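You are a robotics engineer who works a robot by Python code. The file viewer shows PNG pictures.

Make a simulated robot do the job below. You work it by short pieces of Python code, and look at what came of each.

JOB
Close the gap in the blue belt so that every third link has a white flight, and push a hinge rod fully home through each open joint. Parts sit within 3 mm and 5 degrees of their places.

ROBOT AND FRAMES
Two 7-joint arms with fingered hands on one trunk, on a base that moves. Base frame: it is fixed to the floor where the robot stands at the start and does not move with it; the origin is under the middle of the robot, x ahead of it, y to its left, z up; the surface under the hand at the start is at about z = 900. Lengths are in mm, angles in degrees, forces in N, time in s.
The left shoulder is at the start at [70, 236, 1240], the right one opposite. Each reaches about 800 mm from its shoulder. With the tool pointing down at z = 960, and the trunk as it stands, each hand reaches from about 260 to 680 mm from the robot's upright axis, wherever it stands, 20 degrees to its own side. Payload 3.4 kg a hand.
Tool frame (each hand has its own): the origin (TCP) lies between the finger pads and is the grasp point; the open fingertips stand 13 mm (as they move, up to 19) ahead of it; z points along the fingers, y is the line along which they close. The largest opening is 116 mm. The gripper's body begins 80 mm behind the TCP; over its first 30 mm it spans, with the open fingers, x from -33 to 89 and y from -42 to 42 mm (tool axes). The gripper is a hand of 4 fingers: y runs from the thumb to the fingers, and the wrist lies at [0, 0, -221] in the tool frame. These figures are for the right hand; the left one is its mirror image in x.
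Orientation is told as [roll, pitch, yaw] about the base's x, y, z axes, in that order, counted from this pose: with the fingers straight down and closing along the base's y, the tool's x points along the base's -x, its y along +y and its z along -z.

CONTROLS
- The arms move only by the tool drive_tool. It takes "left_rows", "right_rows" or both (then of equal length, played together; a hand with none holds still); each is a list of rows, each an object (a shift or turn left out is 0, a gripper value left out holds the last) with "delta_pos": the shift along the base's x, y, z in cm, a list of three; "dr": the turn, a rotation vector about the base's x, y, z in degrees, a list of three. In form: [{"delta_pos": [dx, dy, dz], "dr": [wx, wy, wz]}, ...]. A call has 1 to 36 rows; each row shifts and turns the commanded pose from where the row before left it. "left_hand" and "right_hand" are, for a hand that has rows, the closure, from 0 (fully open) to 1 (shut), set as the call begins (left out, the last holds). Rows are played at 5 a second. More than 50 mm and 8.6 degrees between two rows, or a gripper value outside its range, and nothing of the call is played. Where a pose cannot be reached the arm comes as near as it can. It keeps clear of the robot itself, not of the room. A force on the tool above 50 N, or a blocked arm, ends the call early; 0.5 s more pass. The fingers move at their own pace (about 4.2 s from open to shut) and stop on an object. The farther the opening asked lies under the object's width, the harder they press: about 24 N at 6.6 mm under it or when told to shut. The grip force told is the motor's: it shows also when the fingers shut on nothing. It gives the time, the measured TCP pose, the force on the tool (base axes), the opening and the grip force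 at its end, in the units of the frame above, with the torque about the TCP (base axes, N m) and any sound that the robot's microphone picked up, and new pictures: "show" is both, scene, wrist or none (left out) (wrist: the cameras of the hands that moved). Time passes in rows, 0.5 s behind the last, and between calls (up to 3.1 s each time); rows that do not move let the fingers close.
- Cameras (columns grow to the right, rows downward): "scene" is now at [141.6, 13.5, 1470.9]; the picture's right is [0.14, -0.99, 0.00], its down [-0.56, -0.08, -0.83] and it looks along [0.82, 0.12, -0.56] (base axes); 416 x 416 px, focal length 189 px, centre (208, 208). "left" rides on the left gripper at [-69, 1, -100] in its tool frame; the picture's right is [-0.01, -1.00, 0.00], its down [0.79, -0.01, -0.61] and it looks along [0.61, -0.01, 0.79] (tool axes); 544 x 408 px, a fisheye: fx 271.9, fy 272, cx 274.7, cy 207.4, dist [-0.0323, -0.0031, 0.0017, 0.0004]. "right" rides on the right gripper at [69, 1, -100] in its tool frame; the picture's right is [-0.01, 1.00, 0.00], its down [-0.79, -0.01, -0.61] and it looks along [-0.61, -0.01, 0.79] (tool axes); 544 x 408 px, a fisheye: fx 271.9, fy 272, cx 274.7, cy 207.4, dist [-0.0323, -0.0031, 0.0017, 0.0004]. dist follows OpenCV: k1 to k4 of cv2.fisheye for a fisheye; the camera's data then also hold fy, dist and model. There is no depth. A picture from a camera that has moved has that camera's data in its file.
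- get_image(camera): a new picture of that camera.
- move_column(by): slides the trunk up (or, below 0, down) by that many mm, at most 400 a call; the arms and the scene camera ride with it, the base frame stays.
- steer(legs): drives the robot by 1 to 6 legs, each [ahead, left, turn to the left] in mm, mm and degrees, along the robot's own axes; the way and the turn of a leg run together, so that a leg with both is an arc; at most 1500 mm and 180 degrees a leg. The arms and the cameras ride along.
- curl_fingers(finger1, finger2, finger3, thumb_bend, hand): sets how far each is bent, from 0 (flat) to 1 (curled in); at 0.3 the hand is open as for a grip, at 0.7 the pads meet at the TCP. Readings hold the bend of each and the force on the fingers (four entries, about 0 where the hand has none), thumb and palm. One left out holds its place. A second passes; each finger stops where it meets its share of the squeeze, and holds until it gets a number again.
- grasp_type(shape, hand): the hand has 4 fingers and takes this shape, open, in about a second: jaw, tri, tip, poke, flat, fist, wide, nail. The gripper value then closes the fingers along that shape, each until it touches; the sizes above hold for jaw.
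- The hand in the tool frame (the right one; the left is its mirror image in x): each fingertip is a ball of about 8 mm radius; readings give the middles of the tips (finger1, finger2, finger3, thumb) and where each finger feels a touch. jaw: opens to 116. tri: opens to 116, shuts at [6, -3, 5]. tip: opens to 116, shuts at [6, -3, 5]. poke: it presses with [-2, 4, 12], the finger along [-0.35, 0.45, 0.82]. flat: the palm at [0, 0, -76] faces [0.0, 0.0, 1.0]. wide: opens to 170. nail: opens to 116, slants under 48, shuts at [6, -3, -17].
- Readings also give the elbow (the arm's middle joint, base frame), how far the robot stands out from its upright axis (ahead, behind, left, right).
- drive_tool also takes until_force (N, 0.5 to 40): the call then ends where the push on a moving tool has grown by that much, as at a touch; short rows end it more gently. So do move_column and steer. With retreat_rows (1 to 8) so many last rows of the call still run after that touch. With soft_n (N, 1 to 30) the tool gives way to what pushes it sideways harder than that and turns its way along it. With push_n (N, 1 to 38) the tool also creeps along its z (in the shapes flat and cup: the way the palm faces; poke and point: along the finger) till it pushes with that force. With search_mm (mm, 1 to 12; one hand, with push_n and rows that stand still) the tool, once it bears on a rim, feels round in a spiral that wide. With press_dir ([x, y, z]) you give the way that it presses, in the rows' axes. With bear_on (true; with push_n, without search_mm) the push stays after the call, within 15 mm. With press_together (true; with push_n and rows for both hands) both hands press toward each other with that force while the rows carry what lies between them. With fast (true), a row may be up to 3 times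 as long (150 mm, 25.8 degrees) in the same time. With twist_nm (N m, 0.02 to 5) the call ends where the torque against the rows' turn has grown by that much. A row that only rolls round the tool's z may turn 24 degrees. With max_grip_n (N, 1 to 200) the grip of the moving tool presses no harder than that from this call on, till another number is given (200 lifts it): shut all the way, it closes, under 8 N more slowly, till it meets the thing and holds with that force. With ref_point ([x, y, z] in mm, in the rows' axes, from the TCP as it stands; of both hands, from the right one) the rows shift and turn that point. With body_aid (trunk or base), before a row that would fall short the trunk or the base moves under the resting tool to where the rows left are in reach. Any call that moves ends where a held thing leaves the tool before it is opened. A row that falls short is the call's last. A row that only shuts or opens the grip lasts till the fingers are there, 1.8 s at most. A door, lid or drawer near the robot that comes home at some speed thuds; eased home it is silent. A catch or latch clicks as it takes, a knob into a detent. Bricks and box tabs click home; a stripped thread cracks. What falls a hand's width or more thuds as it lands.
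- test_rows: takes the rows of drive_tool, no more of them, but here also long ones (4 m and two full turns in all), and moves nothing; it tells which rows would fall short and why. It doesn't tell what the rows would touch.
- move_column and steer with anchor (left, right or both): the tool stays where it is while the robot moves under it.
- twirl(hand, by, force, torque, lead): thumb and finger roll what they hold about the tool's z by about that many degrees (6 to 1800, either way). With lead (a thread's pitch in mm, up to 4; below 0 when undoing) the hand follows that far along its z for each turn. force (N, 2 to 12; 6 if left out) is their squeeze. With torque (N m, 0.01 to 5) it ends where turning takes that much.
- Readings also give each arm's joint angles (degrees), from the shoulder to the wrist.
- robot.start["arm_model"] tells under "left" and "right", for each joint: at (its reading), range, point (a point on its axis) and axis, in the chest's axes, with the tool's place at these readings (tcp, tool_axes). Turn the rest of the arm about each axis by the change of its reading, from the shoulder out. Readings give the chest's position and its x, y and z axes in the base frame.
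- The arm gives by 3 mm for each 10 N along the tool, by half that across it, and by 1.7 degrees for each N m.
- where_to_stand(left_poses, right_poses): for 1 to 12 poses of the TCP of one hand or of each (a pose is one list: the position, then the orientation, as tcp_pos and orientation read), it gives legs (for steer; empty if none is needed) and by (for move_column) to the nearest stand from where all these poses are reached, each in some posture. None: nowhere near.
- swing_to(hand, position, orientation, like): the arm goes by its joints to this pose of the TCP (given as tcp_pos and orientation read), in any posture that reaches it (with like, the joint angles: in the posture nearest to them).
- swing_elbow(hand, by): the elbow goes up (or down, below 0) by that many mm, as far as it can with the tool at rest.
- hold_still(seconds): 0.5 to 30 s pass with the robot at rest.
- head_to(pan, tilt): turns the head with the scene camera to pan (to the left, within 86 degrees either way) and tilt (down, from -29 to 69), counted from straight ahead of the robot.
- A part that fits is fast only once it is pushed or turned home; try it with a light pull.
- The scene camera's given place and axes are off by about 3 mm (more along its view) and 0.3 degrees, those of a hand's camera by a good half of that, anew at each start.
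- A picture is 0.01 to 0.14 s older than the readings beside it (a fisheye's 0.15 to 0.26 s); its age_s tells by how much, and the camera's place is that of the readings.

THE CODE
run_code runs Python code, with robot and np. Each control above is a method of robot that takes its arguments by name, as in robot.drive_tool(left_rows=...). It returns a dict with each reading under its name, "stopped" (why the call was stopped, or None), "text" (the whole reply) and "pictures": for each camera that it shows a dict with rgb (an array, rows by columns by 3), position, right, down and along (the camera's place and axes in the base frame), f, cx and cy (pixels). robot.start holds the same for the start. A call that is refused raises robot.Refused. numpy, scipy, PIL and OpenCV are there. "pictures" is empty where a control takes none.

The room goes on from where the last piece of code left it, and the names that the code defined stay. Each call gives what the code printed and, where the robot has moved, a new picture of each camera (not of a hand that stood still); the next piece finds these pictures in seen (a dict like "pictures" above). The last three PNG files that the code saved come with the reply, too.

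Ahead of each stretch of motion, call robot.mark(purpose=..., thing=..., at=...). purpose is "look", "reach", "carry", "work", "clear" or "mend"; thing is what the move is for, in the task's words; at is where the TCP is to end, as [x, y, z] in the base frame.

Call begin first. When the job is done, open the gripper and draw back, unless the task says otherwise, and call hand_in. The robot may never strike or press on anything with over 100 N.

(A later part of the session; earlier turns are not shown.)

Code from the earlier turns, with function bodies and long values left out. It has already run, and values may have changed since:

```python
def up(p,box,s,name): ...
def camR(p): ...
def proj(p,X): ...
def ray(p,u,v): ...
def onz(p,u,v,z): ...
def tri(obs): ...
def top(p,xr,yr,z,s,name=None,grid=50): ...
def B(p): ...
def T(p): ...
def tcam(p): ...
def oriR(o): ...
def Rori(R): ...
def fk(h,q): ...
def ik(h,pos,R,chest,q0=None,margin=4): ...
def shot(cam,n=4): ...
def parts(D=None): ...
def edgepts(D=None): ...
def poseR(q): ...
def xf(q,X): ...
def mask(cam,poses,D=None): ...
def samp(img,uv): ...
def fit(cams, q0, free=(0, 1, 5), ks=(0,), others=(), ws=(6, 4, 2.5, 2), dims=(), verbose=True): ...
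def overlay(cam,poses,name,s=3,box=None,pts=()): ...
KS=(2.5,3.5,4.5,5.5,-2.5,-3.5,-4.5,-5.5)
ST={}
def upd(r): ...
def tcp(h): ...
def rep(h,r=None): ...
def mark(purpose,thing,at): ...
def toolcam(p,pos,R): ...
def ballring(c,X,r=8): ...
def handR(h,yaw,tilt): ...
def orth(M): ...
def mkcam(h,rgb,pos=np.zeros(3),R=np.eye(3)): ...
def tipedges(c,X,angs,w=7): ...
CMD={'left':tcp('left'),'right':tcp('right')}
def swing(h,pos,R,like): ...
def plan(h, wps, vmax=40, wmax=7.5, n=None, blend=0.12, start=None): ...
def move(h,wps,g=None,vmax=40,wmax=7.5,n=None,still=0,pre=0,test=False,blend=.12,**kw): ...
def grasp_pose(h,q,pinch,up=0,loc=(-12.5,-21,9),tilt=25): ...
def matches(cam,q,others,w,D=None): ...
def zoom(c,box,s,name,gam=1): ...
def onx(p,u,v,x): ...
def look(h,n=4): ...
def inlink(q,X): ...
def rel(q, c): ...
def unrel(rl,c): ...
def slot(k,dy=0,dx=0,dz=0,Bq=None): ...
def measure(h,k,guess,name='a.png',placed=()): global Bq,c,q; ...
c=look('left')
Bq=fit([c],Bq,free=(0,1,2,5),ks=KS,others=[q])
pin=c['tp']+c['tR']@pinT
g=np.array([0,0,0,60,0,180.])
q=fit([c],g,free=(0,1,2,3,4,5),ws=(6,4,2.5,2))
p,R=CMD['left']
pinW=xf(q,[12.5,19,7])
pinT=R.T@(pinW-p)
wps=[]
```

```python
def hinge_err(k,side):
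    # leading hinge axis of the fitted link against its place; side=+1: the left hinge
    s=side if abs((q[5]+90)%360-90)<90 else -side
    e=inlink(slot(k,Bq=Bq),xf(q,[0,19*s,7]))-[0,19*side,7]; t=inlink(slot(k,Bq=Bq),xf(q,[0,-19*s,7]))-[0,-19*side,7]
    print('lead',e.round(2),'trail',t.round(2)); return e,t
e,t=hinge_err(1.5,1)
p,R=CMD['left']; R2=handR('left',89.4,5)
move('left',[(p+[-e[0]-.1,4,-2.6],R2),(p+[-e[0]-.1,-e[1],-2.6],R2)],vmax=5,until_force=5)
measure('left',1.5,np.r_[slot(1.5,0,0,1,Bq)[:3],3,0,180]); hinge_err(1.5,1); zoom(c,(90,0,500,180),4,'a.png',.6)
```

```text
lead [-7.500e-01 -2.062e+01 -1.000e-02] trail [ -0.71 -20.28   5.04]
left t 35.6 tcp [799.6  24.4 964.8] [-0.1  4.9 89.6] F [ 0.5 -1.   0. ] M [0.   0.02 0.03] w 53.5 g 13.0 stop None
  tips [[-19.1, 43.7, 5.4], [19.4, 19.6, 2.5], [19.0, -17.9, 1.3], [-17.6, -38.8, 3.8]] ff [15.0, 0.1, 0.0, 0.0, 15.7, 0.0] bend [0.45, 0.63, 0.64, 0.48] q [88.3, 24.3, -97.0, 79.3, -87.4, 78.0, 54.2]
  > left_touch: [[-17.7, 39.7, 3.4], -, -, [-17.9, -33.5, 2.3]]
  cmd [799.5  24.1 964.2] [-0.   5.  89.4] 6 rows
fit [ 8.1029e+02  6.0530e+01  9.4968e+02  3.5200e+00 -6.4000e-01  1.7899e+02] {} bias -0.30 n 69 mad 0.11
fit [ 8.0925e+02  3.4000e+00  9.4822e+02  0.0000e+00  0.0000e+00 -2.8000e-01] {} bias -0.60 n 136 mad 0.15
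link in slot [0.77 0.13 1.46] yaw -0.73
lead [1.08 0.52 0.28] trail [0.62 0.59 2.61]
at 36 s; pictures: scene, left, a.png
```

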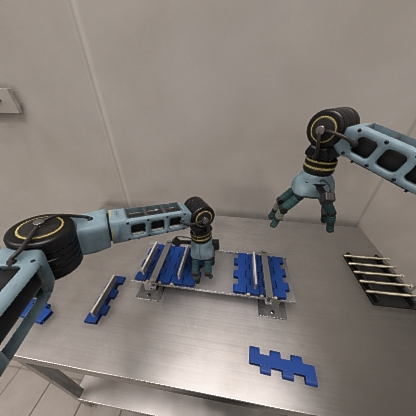

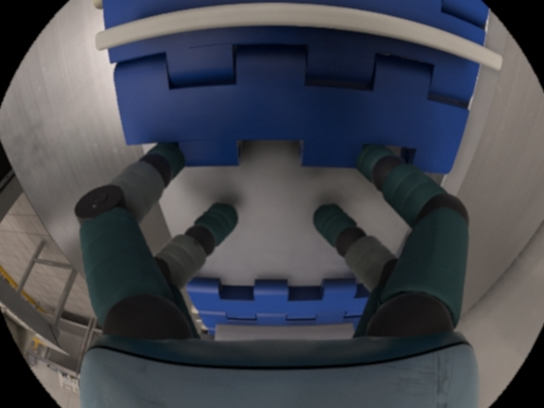

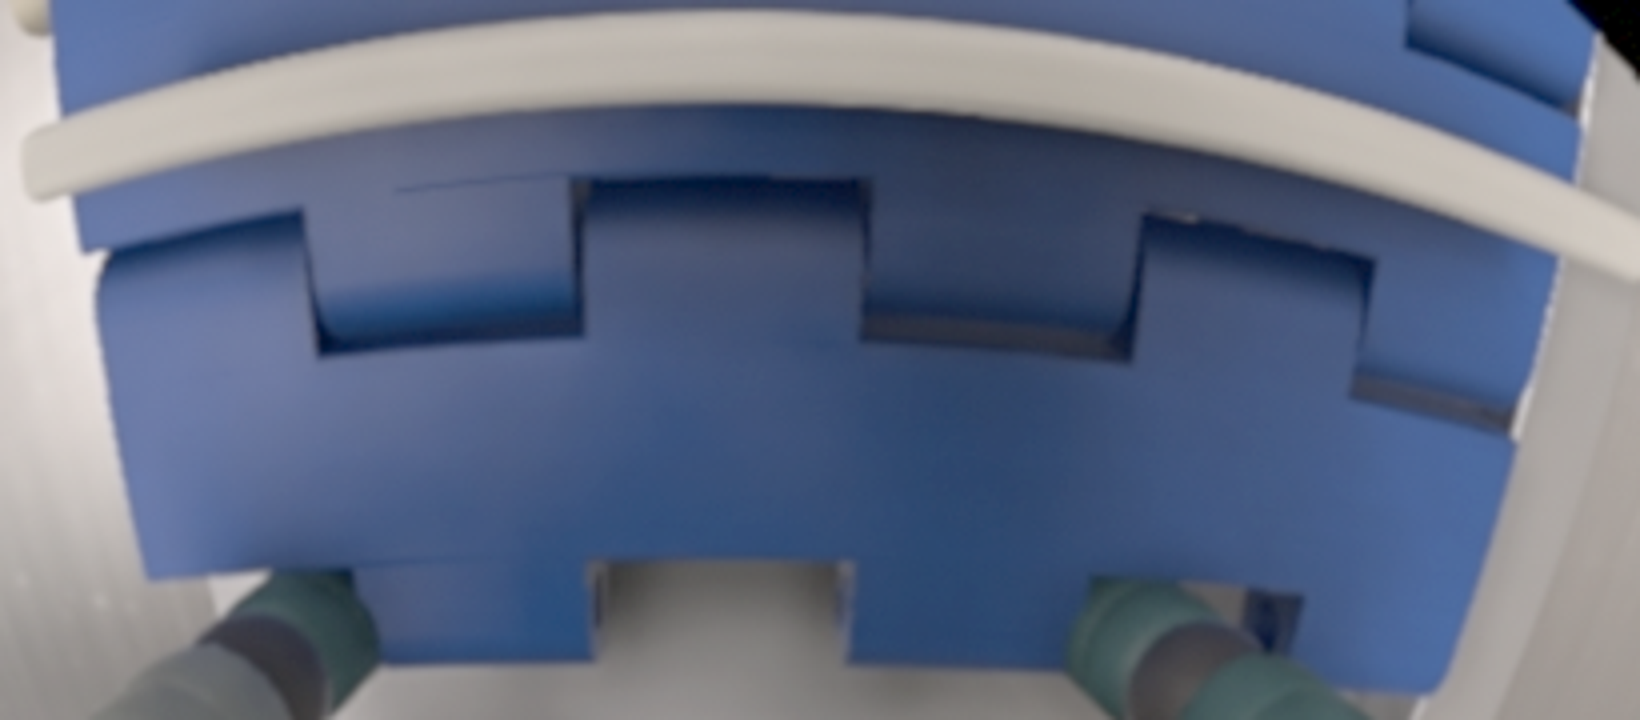

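```python
p,R=CMD['left']
mark('clear','plain link',p+[0,-8,45])
move('left',[],g=.27,still=1,max_grip_n=200)
measure('left',1.5,np.r_[slot(1.5,0,0,0,Bq)[:3],0,0,180]); hinge_err(1.5,1); zoom(c,(90,0,500,180),4,'a.png',.6)
```

```text
left t 37.6 tcp [799.8  24.3 964.8] [ 0.   4.9 89.6] F [ 0.9 -0.4  0. ] M [-0.02 -0.04  0.05] w 58.5 g 2.3 stop None
  tips [[-18.2, 45.9, 5.1], [18.1, 29.9, 3.8], [19.7, -28.3, 3.7], [-18.3, -39.1, 3.0]] ff [4.3, 0.1, 0.0, 0.0, 5.2, 0.0] bend [0.43, 0.56, 0.56, 0.48] q [88.3, 24.2, -97.0, 79.0, -87.3, 78.2, 54.0]
  > left_touch: [[-20.4, 44.3, 5.5], -, -, [-19.2, -35.5, 2.8]]
  cmd [799.5  24.1 964.2] [-0.   5.  89.4] 1 rows
fit [8.0967e+02 6.0990e+01 9.4811e+02 1.2000e+00 4.0000e-02 1.7959e+02] {} bias -0.65 n 67 mad 0.11
fit [ 8.1036e+02  2.8200e+00  9.4750e+02  0.0000e+00  0.0000e+00 -3.1000e-01] {} bias -0.56 n 140 mad 0.21
link in slot [-1.01  1.16  0.61] yaw -0.1
lead [-0.99  1.3   0.21] trail [-1.05  1.31  1.01]
at 38 s; pictures: scene, left, a.png
```

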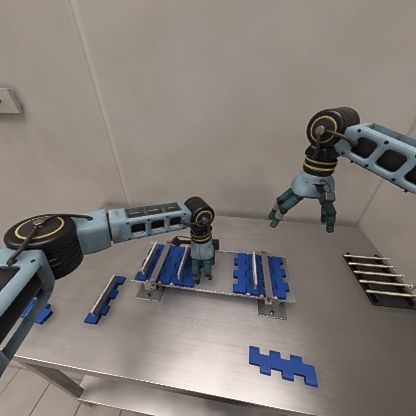

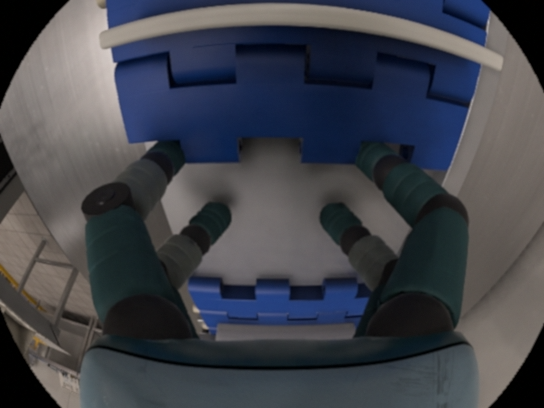

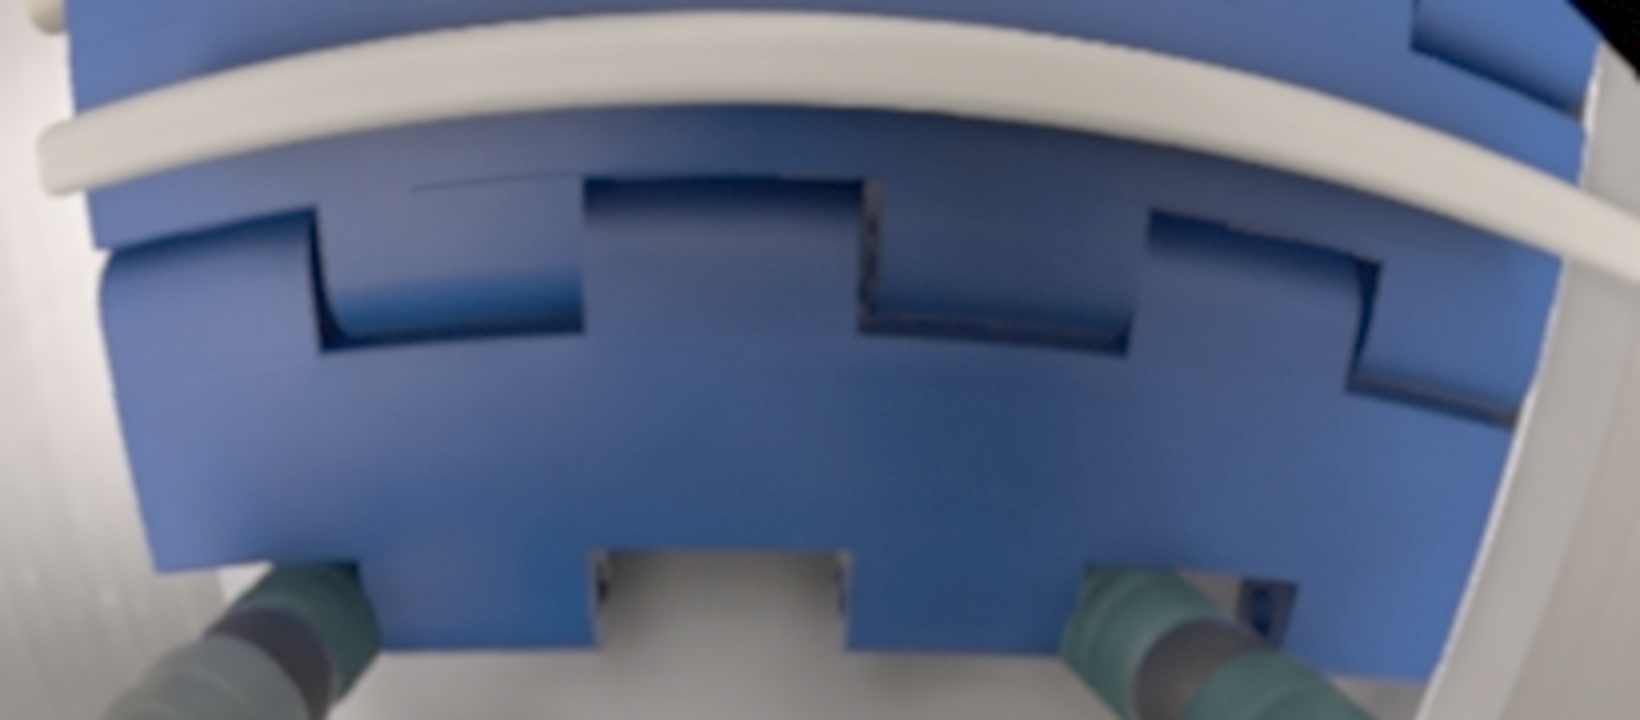

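```python
upd(robot.hold_still(seconds=1.5)); rep('left')
```

```text
left t 39.1 tcp [799.6  24.3 964.6] [-0.1  4.9 89.6] F [ 1.4 -1.  -0.6] M [-0.01 -0.06 -0.03] w 63.1 g 0.7 stop None
  tips [[-19.1, 47.6, 3.7], [18.8, 35.0, 4.3], [19.0, -34.7, 3.9], [-18.8, -39.6, 4.5]] ff [0.3, 0.0, 0.1, 0.1, 2.4, 0.1] bend [0.42, 0.51, 0.52, 0.48] q [88.3, 24.4, -97.0, 79.4, -87.5, 78.0, 54.2]
  > left_touch: [[-25.3, 48.8, -1.7], -, -, [-20.2, -36.8, 5.0]]
at 39 s; pictures: scene, left
```

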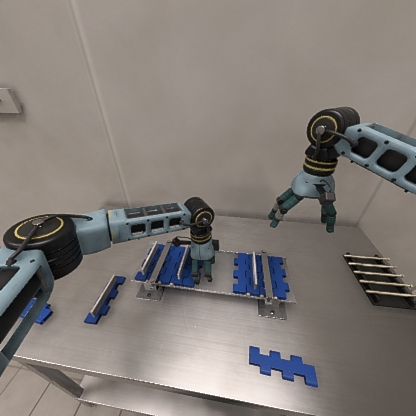

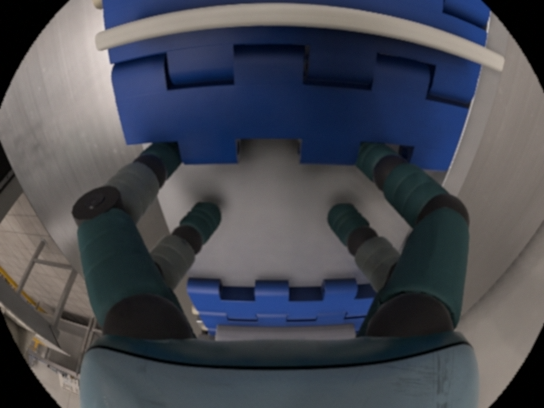

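```python
p,R=CMD['left']
move('left',[(p+[.5,-1,0],R)],still=6)
```

```text
left t 40.7 tcp [800.6  24.2 963.7] [-0.1  4.9 89.6] F [0.5 0.3 1.6] M [-0.02 -0.01 -0.02] w 63.1 g 0.6 stop None
  tips [[-19.3, 49.6, 3.9], [18.8, 35.0, 4.3], [19.2, -34.8, 4.5], [-18.8, -39.6, 4.5]] ff [0.4, 0.0, 0.0, 0.0, 0.7, 0.1] bend [0.42, 0.51, 0.52, 0.48] q [88.3, 24.1, -97.0, 79.0, -87.4, 78.1, 54.1]
  > left_touch: [[-17.8, 41.1, 3.1], -, -, [-20.5, -34.4, 2.5]]
  cmd [800.   23.1 964.2] [-0.   5.  89.4] 7 rows
at 41 s; pictures: scene
```

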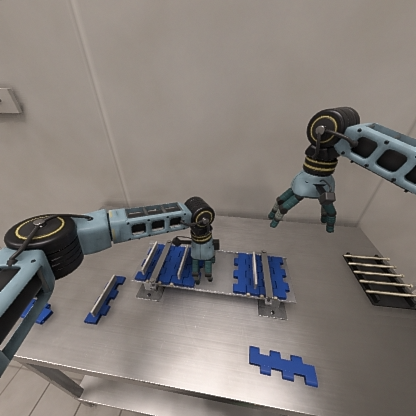

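```python
upd(robot.curl_fingers(finger1=.385,finger2=.41,finger3=.41,thumb_bend=.425,hand='left')); rep('left')
measure('left',1.5,np.r_[slot(1.5,0,0,0,Bq)[:3],0,0,180]); hinge_err(1.5,1); zoom(c,(90,0,500,180),4,'a.png',.6)
print(inlink(q,[c['tp']+c['tR']@t for t in c['tips']]).round(1))
```

```text
left t 41.9 tcp [800.4  24.1 963.9] [-0.1  4.9 89.6] F [-0.2  0.   0.3] M [ 0.03 -0.01 -0.01] w 87.2 g 0.0 stop None
  tips [[-19.2, 55.1, 5.0], [19.5, 49.2, 5.3], [19.0, -50.0, 5.0], [-18.6, -48.8, 4.4]] ff [0.1, 0.1, 0.0, 0.1, 0.0, 0.0] bend [0.38, 0.41, 0.41, 0.44] q [88.3, 24.1, -97.0, 79.0, -87.4, 78.1, 54.1]
fit [ 8.1070e+02  6.0970e+01  9.4835e+02  5.3000e-01 -8.0000e-02  1.7984e+02] {} bias -0.18 n 74 mad 0.12
fit [ 8.0949e+02  2.8100e+00  9.4839e+02  0.0000e+00  0.0000e+00 -2.5000e-01] {} bias -0.39 n 168 mad 0.14
link in slot [ 0.96  1.16 -0.04] yaw 0.09
lead [ 0.94  1.23 -0.22] trail [1.   1.23 0.13]
[[ 65.6  19.    8.9]
 [ 59.9  57.7  11.5]
 [-39.3  57.6  12.1]
 [-38.3  20.    9.8]]
at 42 s; pictures: scene, left, a.png
```

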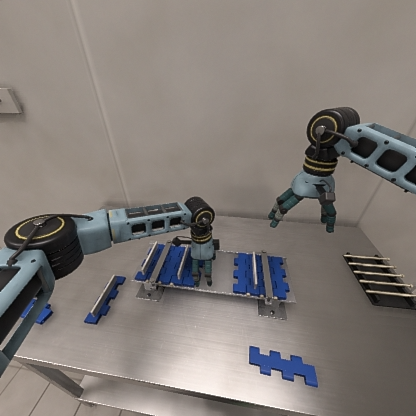

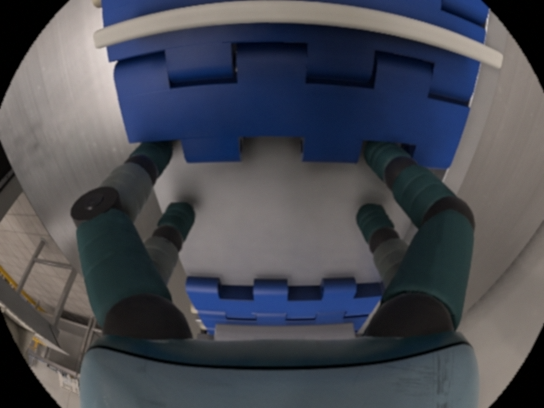

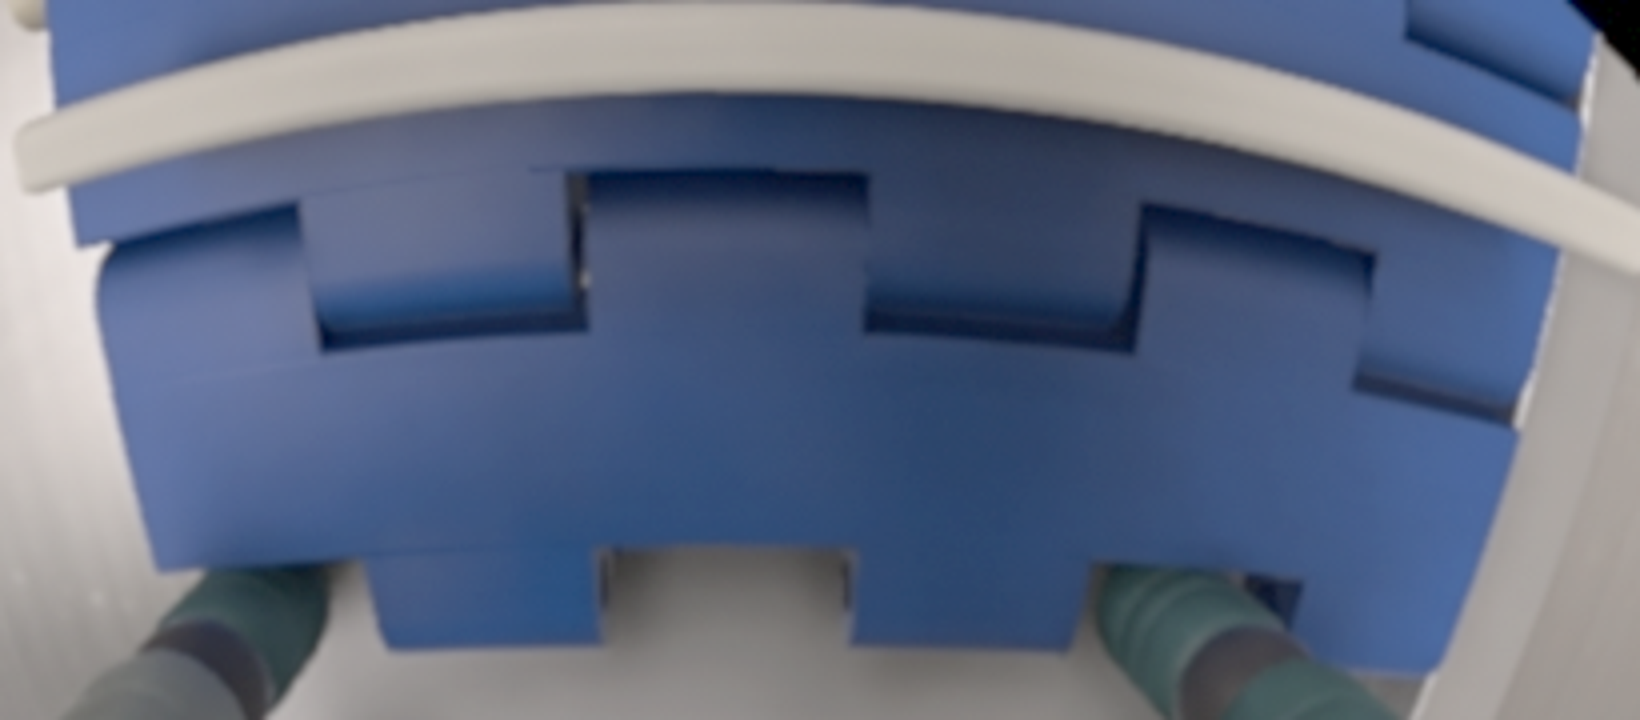

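```python
PLACED={1.5:q.copy()}; BL=Bq.copy()
p,R=CMD['left']; P3=np.array([630,531,899.3,0,0,82.7])
pg,Rg=grasp_pose('left',P3,[-19.2,0.2,5.2],26,loc=(12.5,20,8.6),tilt=5)
move('left',[(p+[0,-3,8],R),(p+[0,-5,28],R)],vmax=16)
mark('reach','plain link',pg-[0,0,26])
wps=[(p+[-50,0,80],handR('left',85,5)),(np.array([640,250,1045.]),handR('left',40,5)),(pg+[0,-30,50],Rg),(pg,Rg)]
move('left',wps,test=True)
move('left',wps,g=.27,vmax=44)
c=look('left'); P3=fit([c],P3,free=(0,1,2,5),ws=(10,6,4,2.5,2)); overlay(c,[P3],'a.png',2,(0,0,544,300))
print(inlink(P3,[c['tp']+c['tR']@t for t in c['tips']]).round(1))
```

```text
left t 43.0 tcp [802.   18.1 992.3] [-0.1  4.9 89.6] F [0.1 0.5 0. ] M [-0.04 -0.02  0.02] w 88.0 g 0.0 stop None
  tips [[-19.2, 55.1, 5.0], [18.8, 50.0, 4.6], [19.0, -50.0, 5.0], [-18.6, -48.8, 4.4]] ff [0.1, 0.0, 0.1, 0.1, 0.0, 0.0] bend [0.38, 0.41, 0.41, 0.43] q [90.7, 23.7, -95.4, 79.1, -85.8, 80.9, 54.6]
  cmd [800.   18.1 992.2] [-0.   5.  89.4] 3 rows
18 every row is in reach
left fingertips at the last pose, as now bent (base frame): [[480.0, 716.0, 935.0], [443.0, 708.0, 938.0], [452.0, 609.0, 938.0], [489.0, 614.0, 936.0]]
left t 47.6 tcp [591.5 548.1 941.7] [-0.1  4.8 -7.2] F [ 0.1 -0.4  0. ] M [ 0.01 -0.    0.  ] w 83.2 g 0.1 stop None
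  tips [[-18.0, 50.6, 5.4], [18.8, 50.0, 4.6], [19.0, -50.0, 5.0], [-18.6, -49.6, 3.9]] ff [0.0, 0.0, 0.1, 0.0, 0.1, 0.0] bend [0.4, 0.41, 0.41, 0.42] q [87.4, 98.9, -101.2, 88.1, -90.4, 80.8, -107.9]
  cmd [593.2 548.1 940.8] [-0.   5.  -7.3] 17 rows
fit [630.21 528.88 898.49   0.     0.    82.79] {} bias -0.32 n 217 mad 0.16
[[ 65.   21.7  35.3]
 [ 64.4  58.3  39.2]
 [-35.6  58.5  39. ]
 [-35.2  20.9  36.9]]
at 48 s; pictures: scene, left, a.png
```

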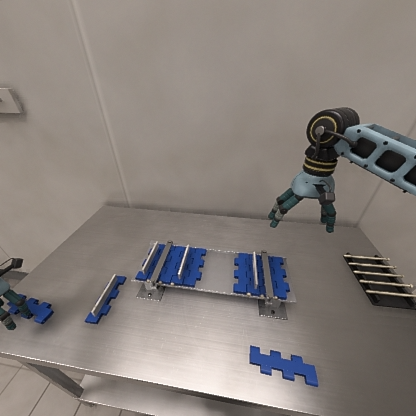

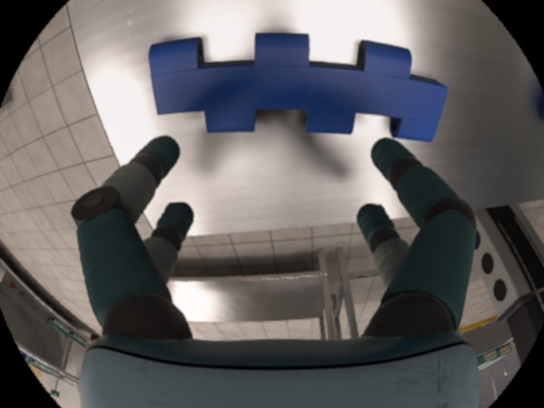

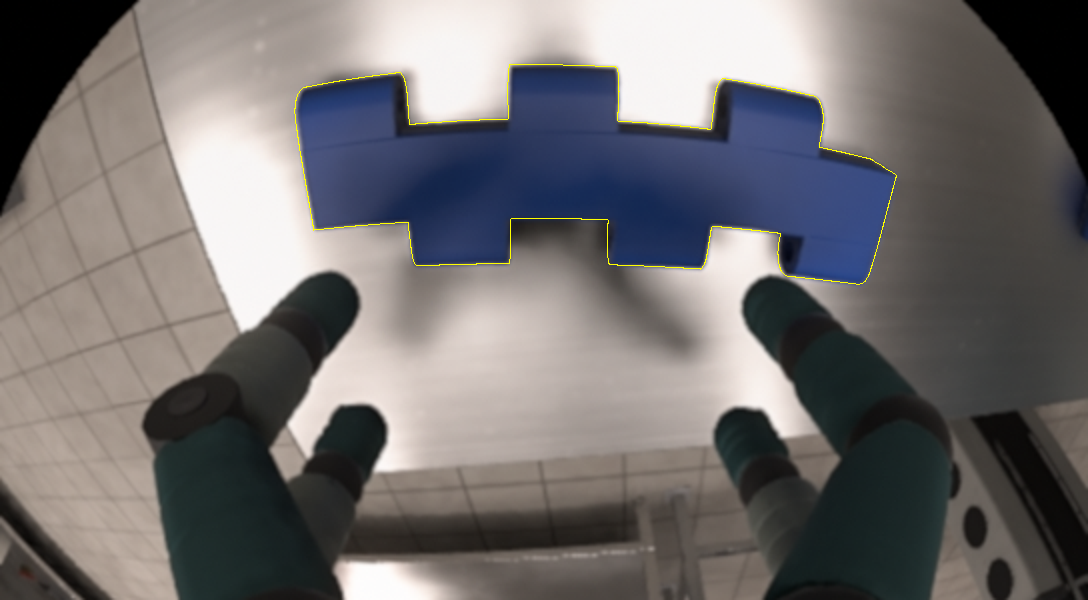

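```python
pg,Rg=grasp_pose('left',P3,[-18.8,0.3,4.8],0,loc=(12.5,20,9.2),tilt=5)
move('left',[(pg+[0,0,14],Rg),(pg,Rg)],vmax=9,until_force=4)
c=look('left'); q=fit([c],P3,free=(0,1,2,5)); tl=inlink(q,[c['tp']+c['tR']@t for t in c['tips']]); print(tl.round(1))
m=(tl[0]+tl[3])/2
if abs(m[1]-20)<1.3 and m[2]<10.8 and not ST['stopped']:
    move('left',[],g=.55,still=7,max_grip_n=15)
    c=look('left'); q=fit([c],q,free=(0,1,2,3,4,5)); print(inlink(q,[c['tp']+c['tR']@t for t in c['tips']]).round(1))
```

```text
left t 49.2 tcp [594.9 545.2 915.3] [-0.2  4.8 -7.2] F [-0.2  0.1  0.1] M [-0.02 -0.01  0.02] w 83.2 g 0.0 stop None
  tips [[-18.0, 50.6, 5.4], [18.8, 50.0, 4.6], [19.0, -50.0, 5.0], [-18.6, -49.6, 3.9]] ff [0.1, 0.0, 0.1, 0.0, 0.3, 0.0] bend [0.4, 0.41, 0.41, 0.42] q [84.8, 96.8, -103.8, 86.5, -89.4, 75.7, -107.5]
  cmd [593.7 545.8 914.1] [ 0.   5.  -7.2] 4 rows
fit [629.54 529.68 897.57   0.     0.    82.82] {} bias -0.11 n 158 mad 0.19
[[ 62.1  20.1   9.5]
 [ 61.5  56.7  13.4]
 [-38.5  56.9  13.3]
 [-38.1  19.3  11.3]]
left t 51.9 tcp [594.8 545.3 915.5] [-0.2  4.8 -7.2] F [ 0.2  0.2 -0.1] M [-0.01 -0.03 -0.01] w 57.4 g 14.3 stop None
  tips [[-19.7, 45.5, 5.5], [18.7, 27.4, 3.6], [19.5, -27.3, 3.9], [-19.1, -38.6, 4.4]] ff [9.5, 0.0, 0.0, 0.0, 9.9, 0.0] bend [0.45, 0.56, 0.57, 0.48] q [84.8, 96.9, -103.8, 86.5, -89.5, 75.7, -107.5]
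  > left_touch: [[-17.7, 39.5, 2.8], -, -, [-18.9, -35.2, 3.5]]
  cmd [593.7 545.8 914.1] [ 0.   5.  -7.2] 7 rows
fit [6.2927e+02 5.3101e+02 8.9919e+02 1.7800e+00 1.1000e-01 8.2870e+01] {} bias -0.17 n 152 mad 0.20
[[ 55.7  18.1   7.2]
 [ 37.6  56.4  11.1]
 [-17.1  57.2  11. ]
 [-28.4  18.7   8.4]]
at 52 s; pictures: scene, left
```

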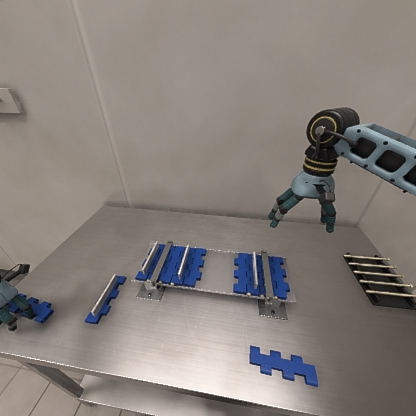

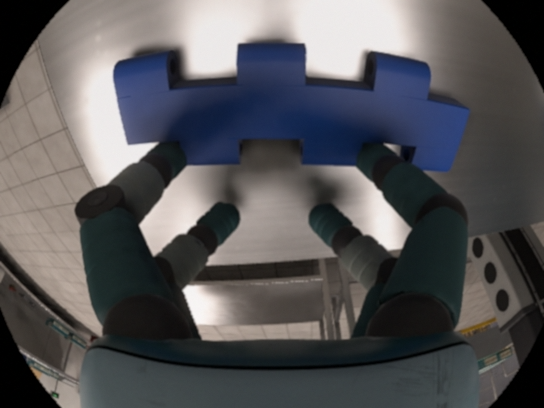

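```python
RL=rel(q,c); p0,R0_=CMD['left']; pinT=c['tR'].T@(xf(q,[12.5,19,7])-p0); Bq=BL.copy(); Bq[1]=3.5
R=handR('left',89.6,5); p=xf(slot(.5,-17,-1,0,Bq),[-12.5,-19,50])-R@pinT
mark('carry','plain link',p+[0,17,-42])
wps=[(p0+[0,-5,90],handR('left',-3,5)),(np.array([630,200,1030.]),handR('left',55,5)),(p+[-90,20,25],R),(p,R)]
move('left',wps,test=True)
move('left',wps,vmax=40)
c=look('left'); q=fit([c],unrel(RL,c),free=(0,1,2,3,4,5),ws=(10,6,4,2.5,2)); RL=rel(q,c)
Bq=fit([c],Bq,free=(0,1,2,5),ks=KS,others=[q,slot(1.5,Bq=Bq)])
Q1=fit([c],slot(1.5,1,1,Bq=Bq),free=(0,1,5),others=[q,slot(2.5,Bq=Bq)]); print(inlink(slot(1.5,Bq=Bq),Q1[:3]))
overlay(c,[q,Q1,slot(-2.5,Bq=Bq)],'a.png',3,(0,0,544,340))
```

```text
20 every row is in reach
left fingertips at the last pose, as now bent (base frame): [[740.0, 144.0, 1000.0], [764.0, 111.0, 1004.0], [818.0, 122.0, 1004.0], [822.0, 161.0, 1000.0]]
left t 57.4 tcp [ 798.1  -33.5 1009.1] [-0.1  5.1 89.7] F [-0.6 -0.7  0. ] M [-0.02  0.   -0.01] w 57.4 g 14.5 stop None
  tips [[-19.7, 45.5, 5.5], [18.9, 29.1, 4.4], [18.1, -28.3, 3.7], [-19.3, -38.1, 3.9]] ff [8.9, 0.0, 0.0, 0.1, 9.2, 0.0] bend [0.45, 0.56, 0.57, 0.48] q [91.3, 15.3, -93.8, 73.8, -85.4, 82.6, 58.0]
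  > left_touch: [[-19.4, 40.3, 3.6], -, -, [-19.0, -33.8, 3.1]]
  cmd [ 798.1  -31.8 1005.8] [ 0.   5.  89.6] 20 rows
fit [8.0828e+02 3.0000e-01 9.8443e+02 2.4560e+01 2.8000e-01 1.7980e+02] {} bias -0.16 n 186 mad 0.20
fit [ 8.1062e+02  4.4200e+00  9.4765e+02  0.0000e+00  0.0000e+00 -3.0000e-01] {} bias -0.35 n 238 mad 0.19
fit [ 8.1147e+02  6.2050e+01  9.4765e+02  0.0000e+00  0.0000e+00 -1.6000e-01] {} bias -0.49 n 98 mad 0.21
[0.54548236 0.6365442  0.        ]
at 57 s; pictures: scene, left, a.png
```

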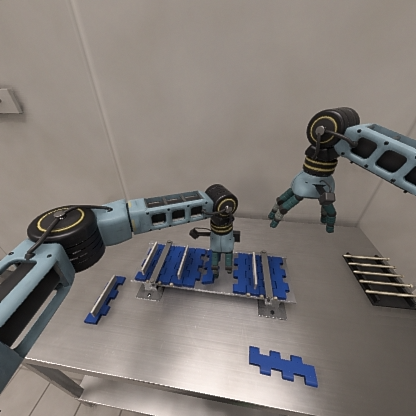

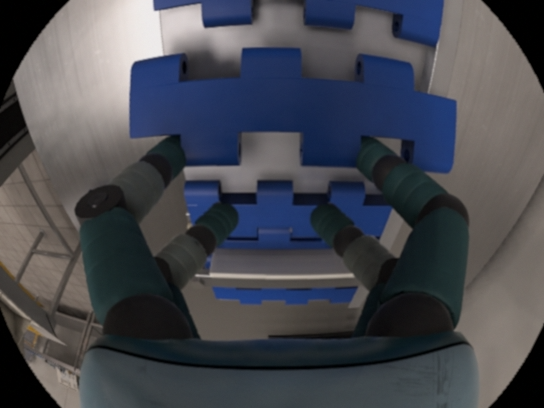

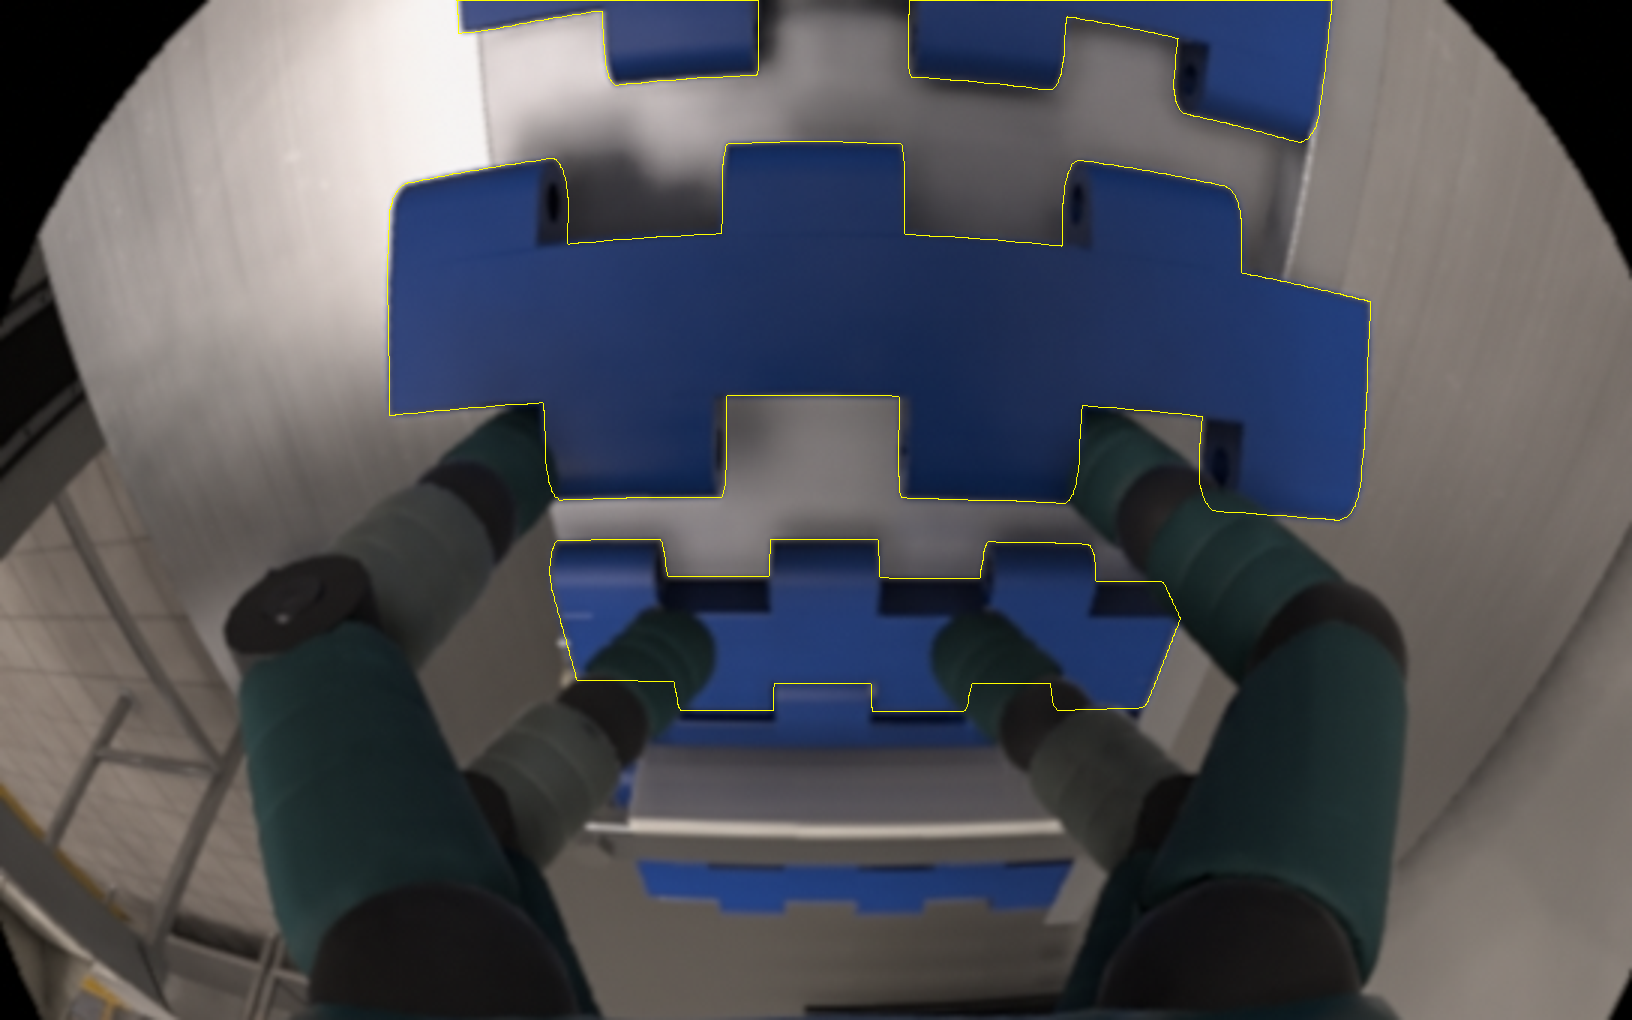

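```python
hx=xf(q,[0,19,7]); tg=xf(slot(.5,-16.5,0,0,Bq),[0,-19,9.3])
p,R=CMD['left']; d=tg-hx; print(d)
move('left',[(p+d*[1,.7,.5],R),(p+d,R)],vmax=10,until_force=7)
def measure(h,k,guess,name='a.png',placed=()):
    global Bq,c,q,QP
    c=look(h); oth=[slot(j,Bq=Bq) for j in (2.5,-2.5)+tuple(placed)]
    q=fit([c],guess,free=(0,1,2,3,4,5),others=oth)
    Bq=fit([c],Bq,free=(0,1,2,5),ks=KS+tuple(placed),others=[q])
    overlay(c,[q]+[slot(j,Bq=Bq) for j in (2.5,-2.5)+tuple(placed)],name,3,(0,0,544,340))
measure('left',.5,np.r_[slot(.5,-16.5,0,1,Bq)[:3],3,0,180],placed=(1.52,)); e,t=hinge_err(.5,1)
Q1=fit([c],slot(1.52,Bq=Bq),free=(0,1,5),others=[q,slot(2.5,Bq=Bq)]); print(inlink(Q1,xf(q,[0,-19,7])))
```

```text
[  2.37424616   1.9929564  -41.74240029]
left t 59.8 tcp [801.4 -30.4 967.1] [-0.4  4.9 89.7] F [-0.5 -0.9  2.7] M [ 0.09 -0.25 -0.09] w 52.8 g 5.8 stop None
  tips [[-19.7, 45.5, 5.5], [18.3, 16.2, 0.9], [18.9, -14.9, -0.3], [-18.3, -38.4, 3.8]] ff [16.2, 0.0, 0.1, 0.0, 17.3, 0.0] bend [0.45, 0.66, 0.67, 0.48] q [87.5, 14.7, -96.0, 72.2, -88.2, 78.5, 56.8]
  > left_touch: [[-18.7, 39.3, 2.1], -, -, [-18.9, -34.8, 3.1]]
  cmd [800.5 -29.8 964.1] [ 0.   5.  89.6] 6 rows
fit [ 8.1084e+02  7.4300e+00  9.5331e+02 -8.0000e-02  3.8600e+00  1.7954e+02] {} bias -0.23 n 159 mad 0.16
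fit [ 8.0924e+02  4.1700e+00  9.4680e+02  0.0000e+00  0.0000e+00 -1.7000e-01] {} bias -0.49 n 196 mad 0.30
lead [  1.22 -15.74   6.52] trail [  1.03 -15.74   6.47]
fit [8.0941e+02 6.1800e+01 9.4680e+02 0.0000e+00 0.0000e+00 2.0000e-02] {} bias -0.62 n 103 mad 0.25
[  1.10640158 -35.3824596   13.52285074]
at 60 s; pictures: scene, left, a.png
```

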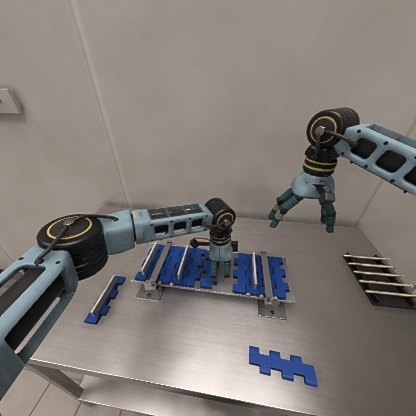

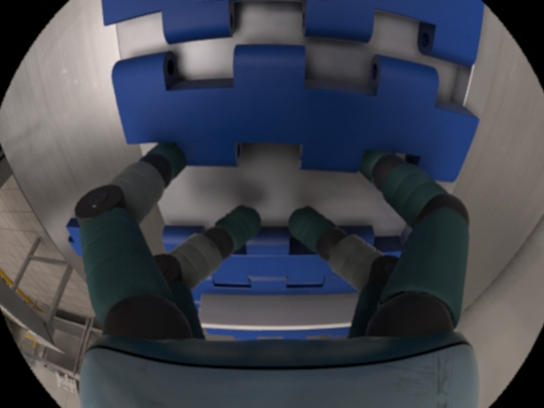

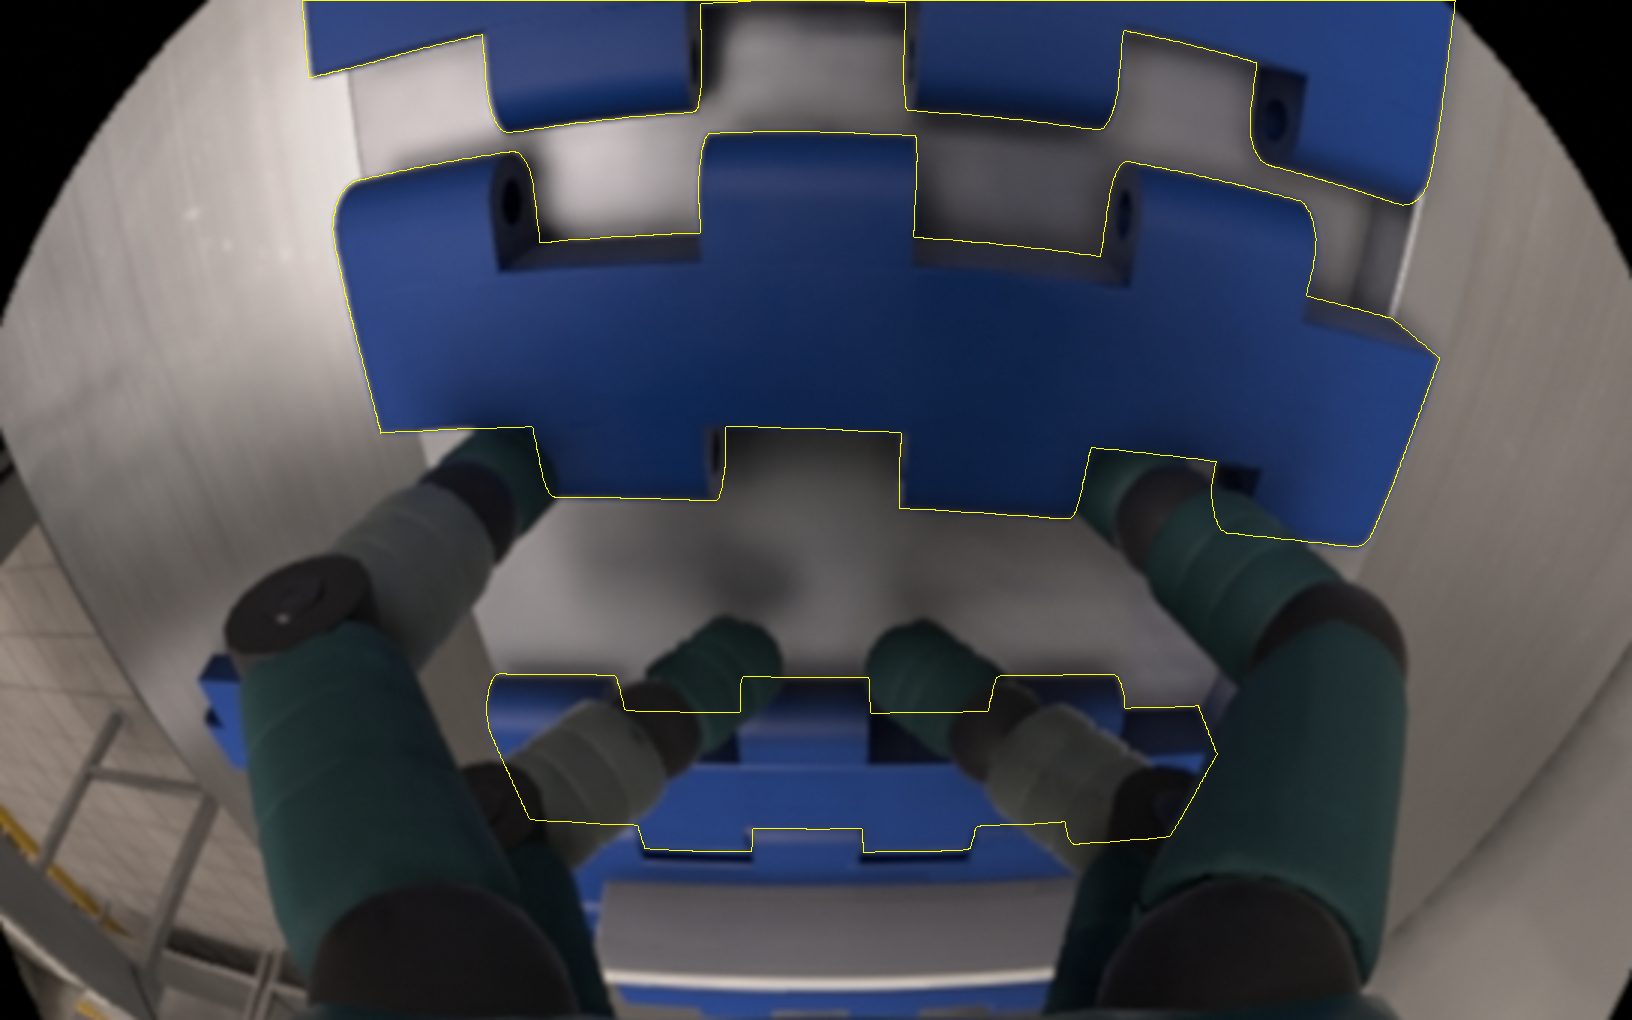

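```python
print(inlink(q,[c['tp']+c['tR']@t for t in c['tips']]).round(1))
p,R=CMD['left']
move('left',[(p+[-2.2,0,.5],R)],n=2)
measure('left',.5,q-[2.2,0,1.5,0,1,0],placed=(1.52,)); e,t=hinge_err(.5,1)
print(inlink(q,[c['tp']+c['tR']@t for t in c['tips']]).round(1))
```

```text
[[ 55.2  18.3   7. ]
 [ 25.4  55.6  13.1]
 [ -5.7  56.   12.5]
 [-28.6  19.2   3.8]]
left t 60.9 tcp [799.4 -30.  966.4] [-0.1  4.9 89.6] F [ 0.5  0.5 -1.4] M [-0.01  0.03 -0.02] w 54.2 g 5.2 stop None
  tips [[-19.3, 45.3, 4.1], [19.9, 20.5, 3.3], [19.3, -19.5, 1.9], [-18.3, -38.4, 3.8]] ff [12.1, 0.0, 0.0, 0.0, 13.4, 0.1] bend [0.45, 0.61, 0.62, 0.48] q [87.4, 15.0, -95.9, 72.8, -87.9, 78.6, 57.2]
  > left_touch: [[-18.0, 40.3, 3.5], -, -, [-18.0, -34.3, 4.2]]
  cmd [798.3 -29.8 964.6] [ 0.   5.  89.6] 2 rows
fit [8.0866e+02 6.7600e+00 9.5007e+02 3.2400e+00 3.5000e-01 1.7934e+02] {} bias -0.19 n 153 mad 0.21
fit [ 8.0989e+02  3.5500e+00  9.4846e+02  0.0000e+00  0.0000e+00 -4.2000e-01] {} bias -0.38 n 192 mad 0.25
lead [ -1.22 -15.43   0.52] trail [ -1.39 -15.37   2.67]
[[ 55.3  18.5   8. ]
 [ 30.3  57.5   9.8]
 [ -9.7  56.7  11. ]
 [-28.4  19.    8. ]]
at 61 s; pictures: scene, a.png
```

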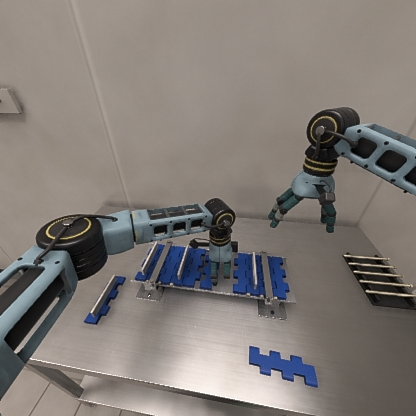

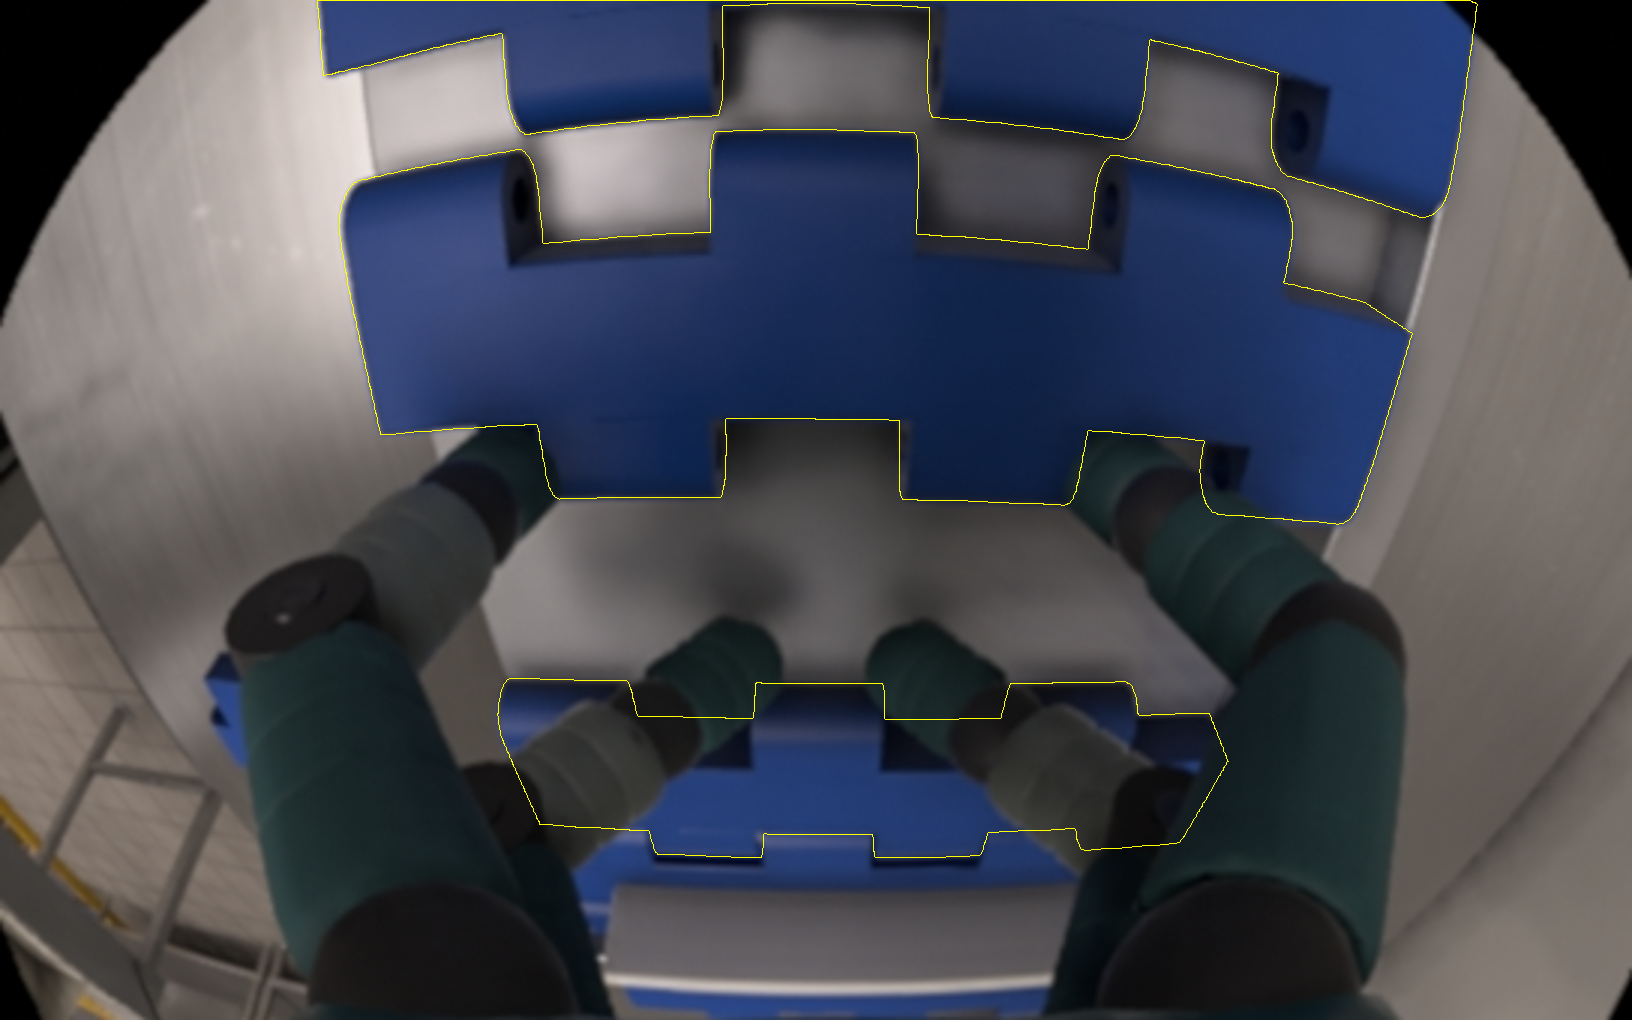

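```python
Q1=fit([c],slot(1.52,Bq=Bq),free=(0,1,5),others=[q,slot(2.5,Bq=Bq)]); e1=inlink(Q1,xf(q,[0,-19,7])); print(e1)
p,R=CMD['left']; R2=handR('left',89.95,5); dx=-e1[0]-.15
move('left',[(p+[dx,0.5,-.5],R2),(p+[dx+.05,-e[1]-.2,-.5],R2)],vmax=2.5,until_force=4,blend=.02)
measure('left',.5,np.r_[slot(.5,0,0,1,Bq)[:3],3,0,180],placed=(1.52,)); e,t=hinge_err(.5,1); zoom(c,(90,0,500,180),4,'b.png',.6)
```

```text
fit [ 8.1032e+02  6.1210e+01  9.4846e+02  0.0000e+00  0.0000e+00 -2.4000e-01] {} bias -0.42 n 103 mad 0.21
[ -1.3320164  -35.09411217   7.52015735]
left t 63.1 tcp [799.  -14.5 964.3] [-0.1  5.1 90.2] F [ 0.1 -0.3  0.6] M [0.02 0.01 0.  ] w 56.2 g 14.7 stop None
  tips [[-19.0, 44.1, 5.6], [19.4, 26.0, 3.3], [19.1, -25.2, 3.0], [-18.4, -39.0, 4.9]] ff [12.7, 0.0, 0.1, 0.1, 14.7, 0.1] bend [0.45, 0.58, 0.59, 0.49] q [87.4, 17.7, -96.0, 74.5, -88.0, 78.5, 56.7]
  > left_touch: [[-18.0, 40.6, 2.9], -, -, [-19.2, -34.4, 4.3]]
  cmd [799.5 -14.5 964.1] [ 0.  5. 90.] 8 rows
fit [ 8.0971e+02  2.1940e+01  9.4955e+02  2.9600e+00 -6.0000e-02  1.7986e+02] {} bias -0.57 n 70 mad 0.10
fit [ 8.0974e+02  2.9500e+00  9.4846e+02  0.0000e+00  0.0000e+00 -5.6000e-01] {} bias -0.53 n 87 mad 0.09
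lead [-0.35  0.32  0.1 ] trail [-0.07  0.37  2.06]
at 63 s; pictures: scene, left, a.png, b.png
```

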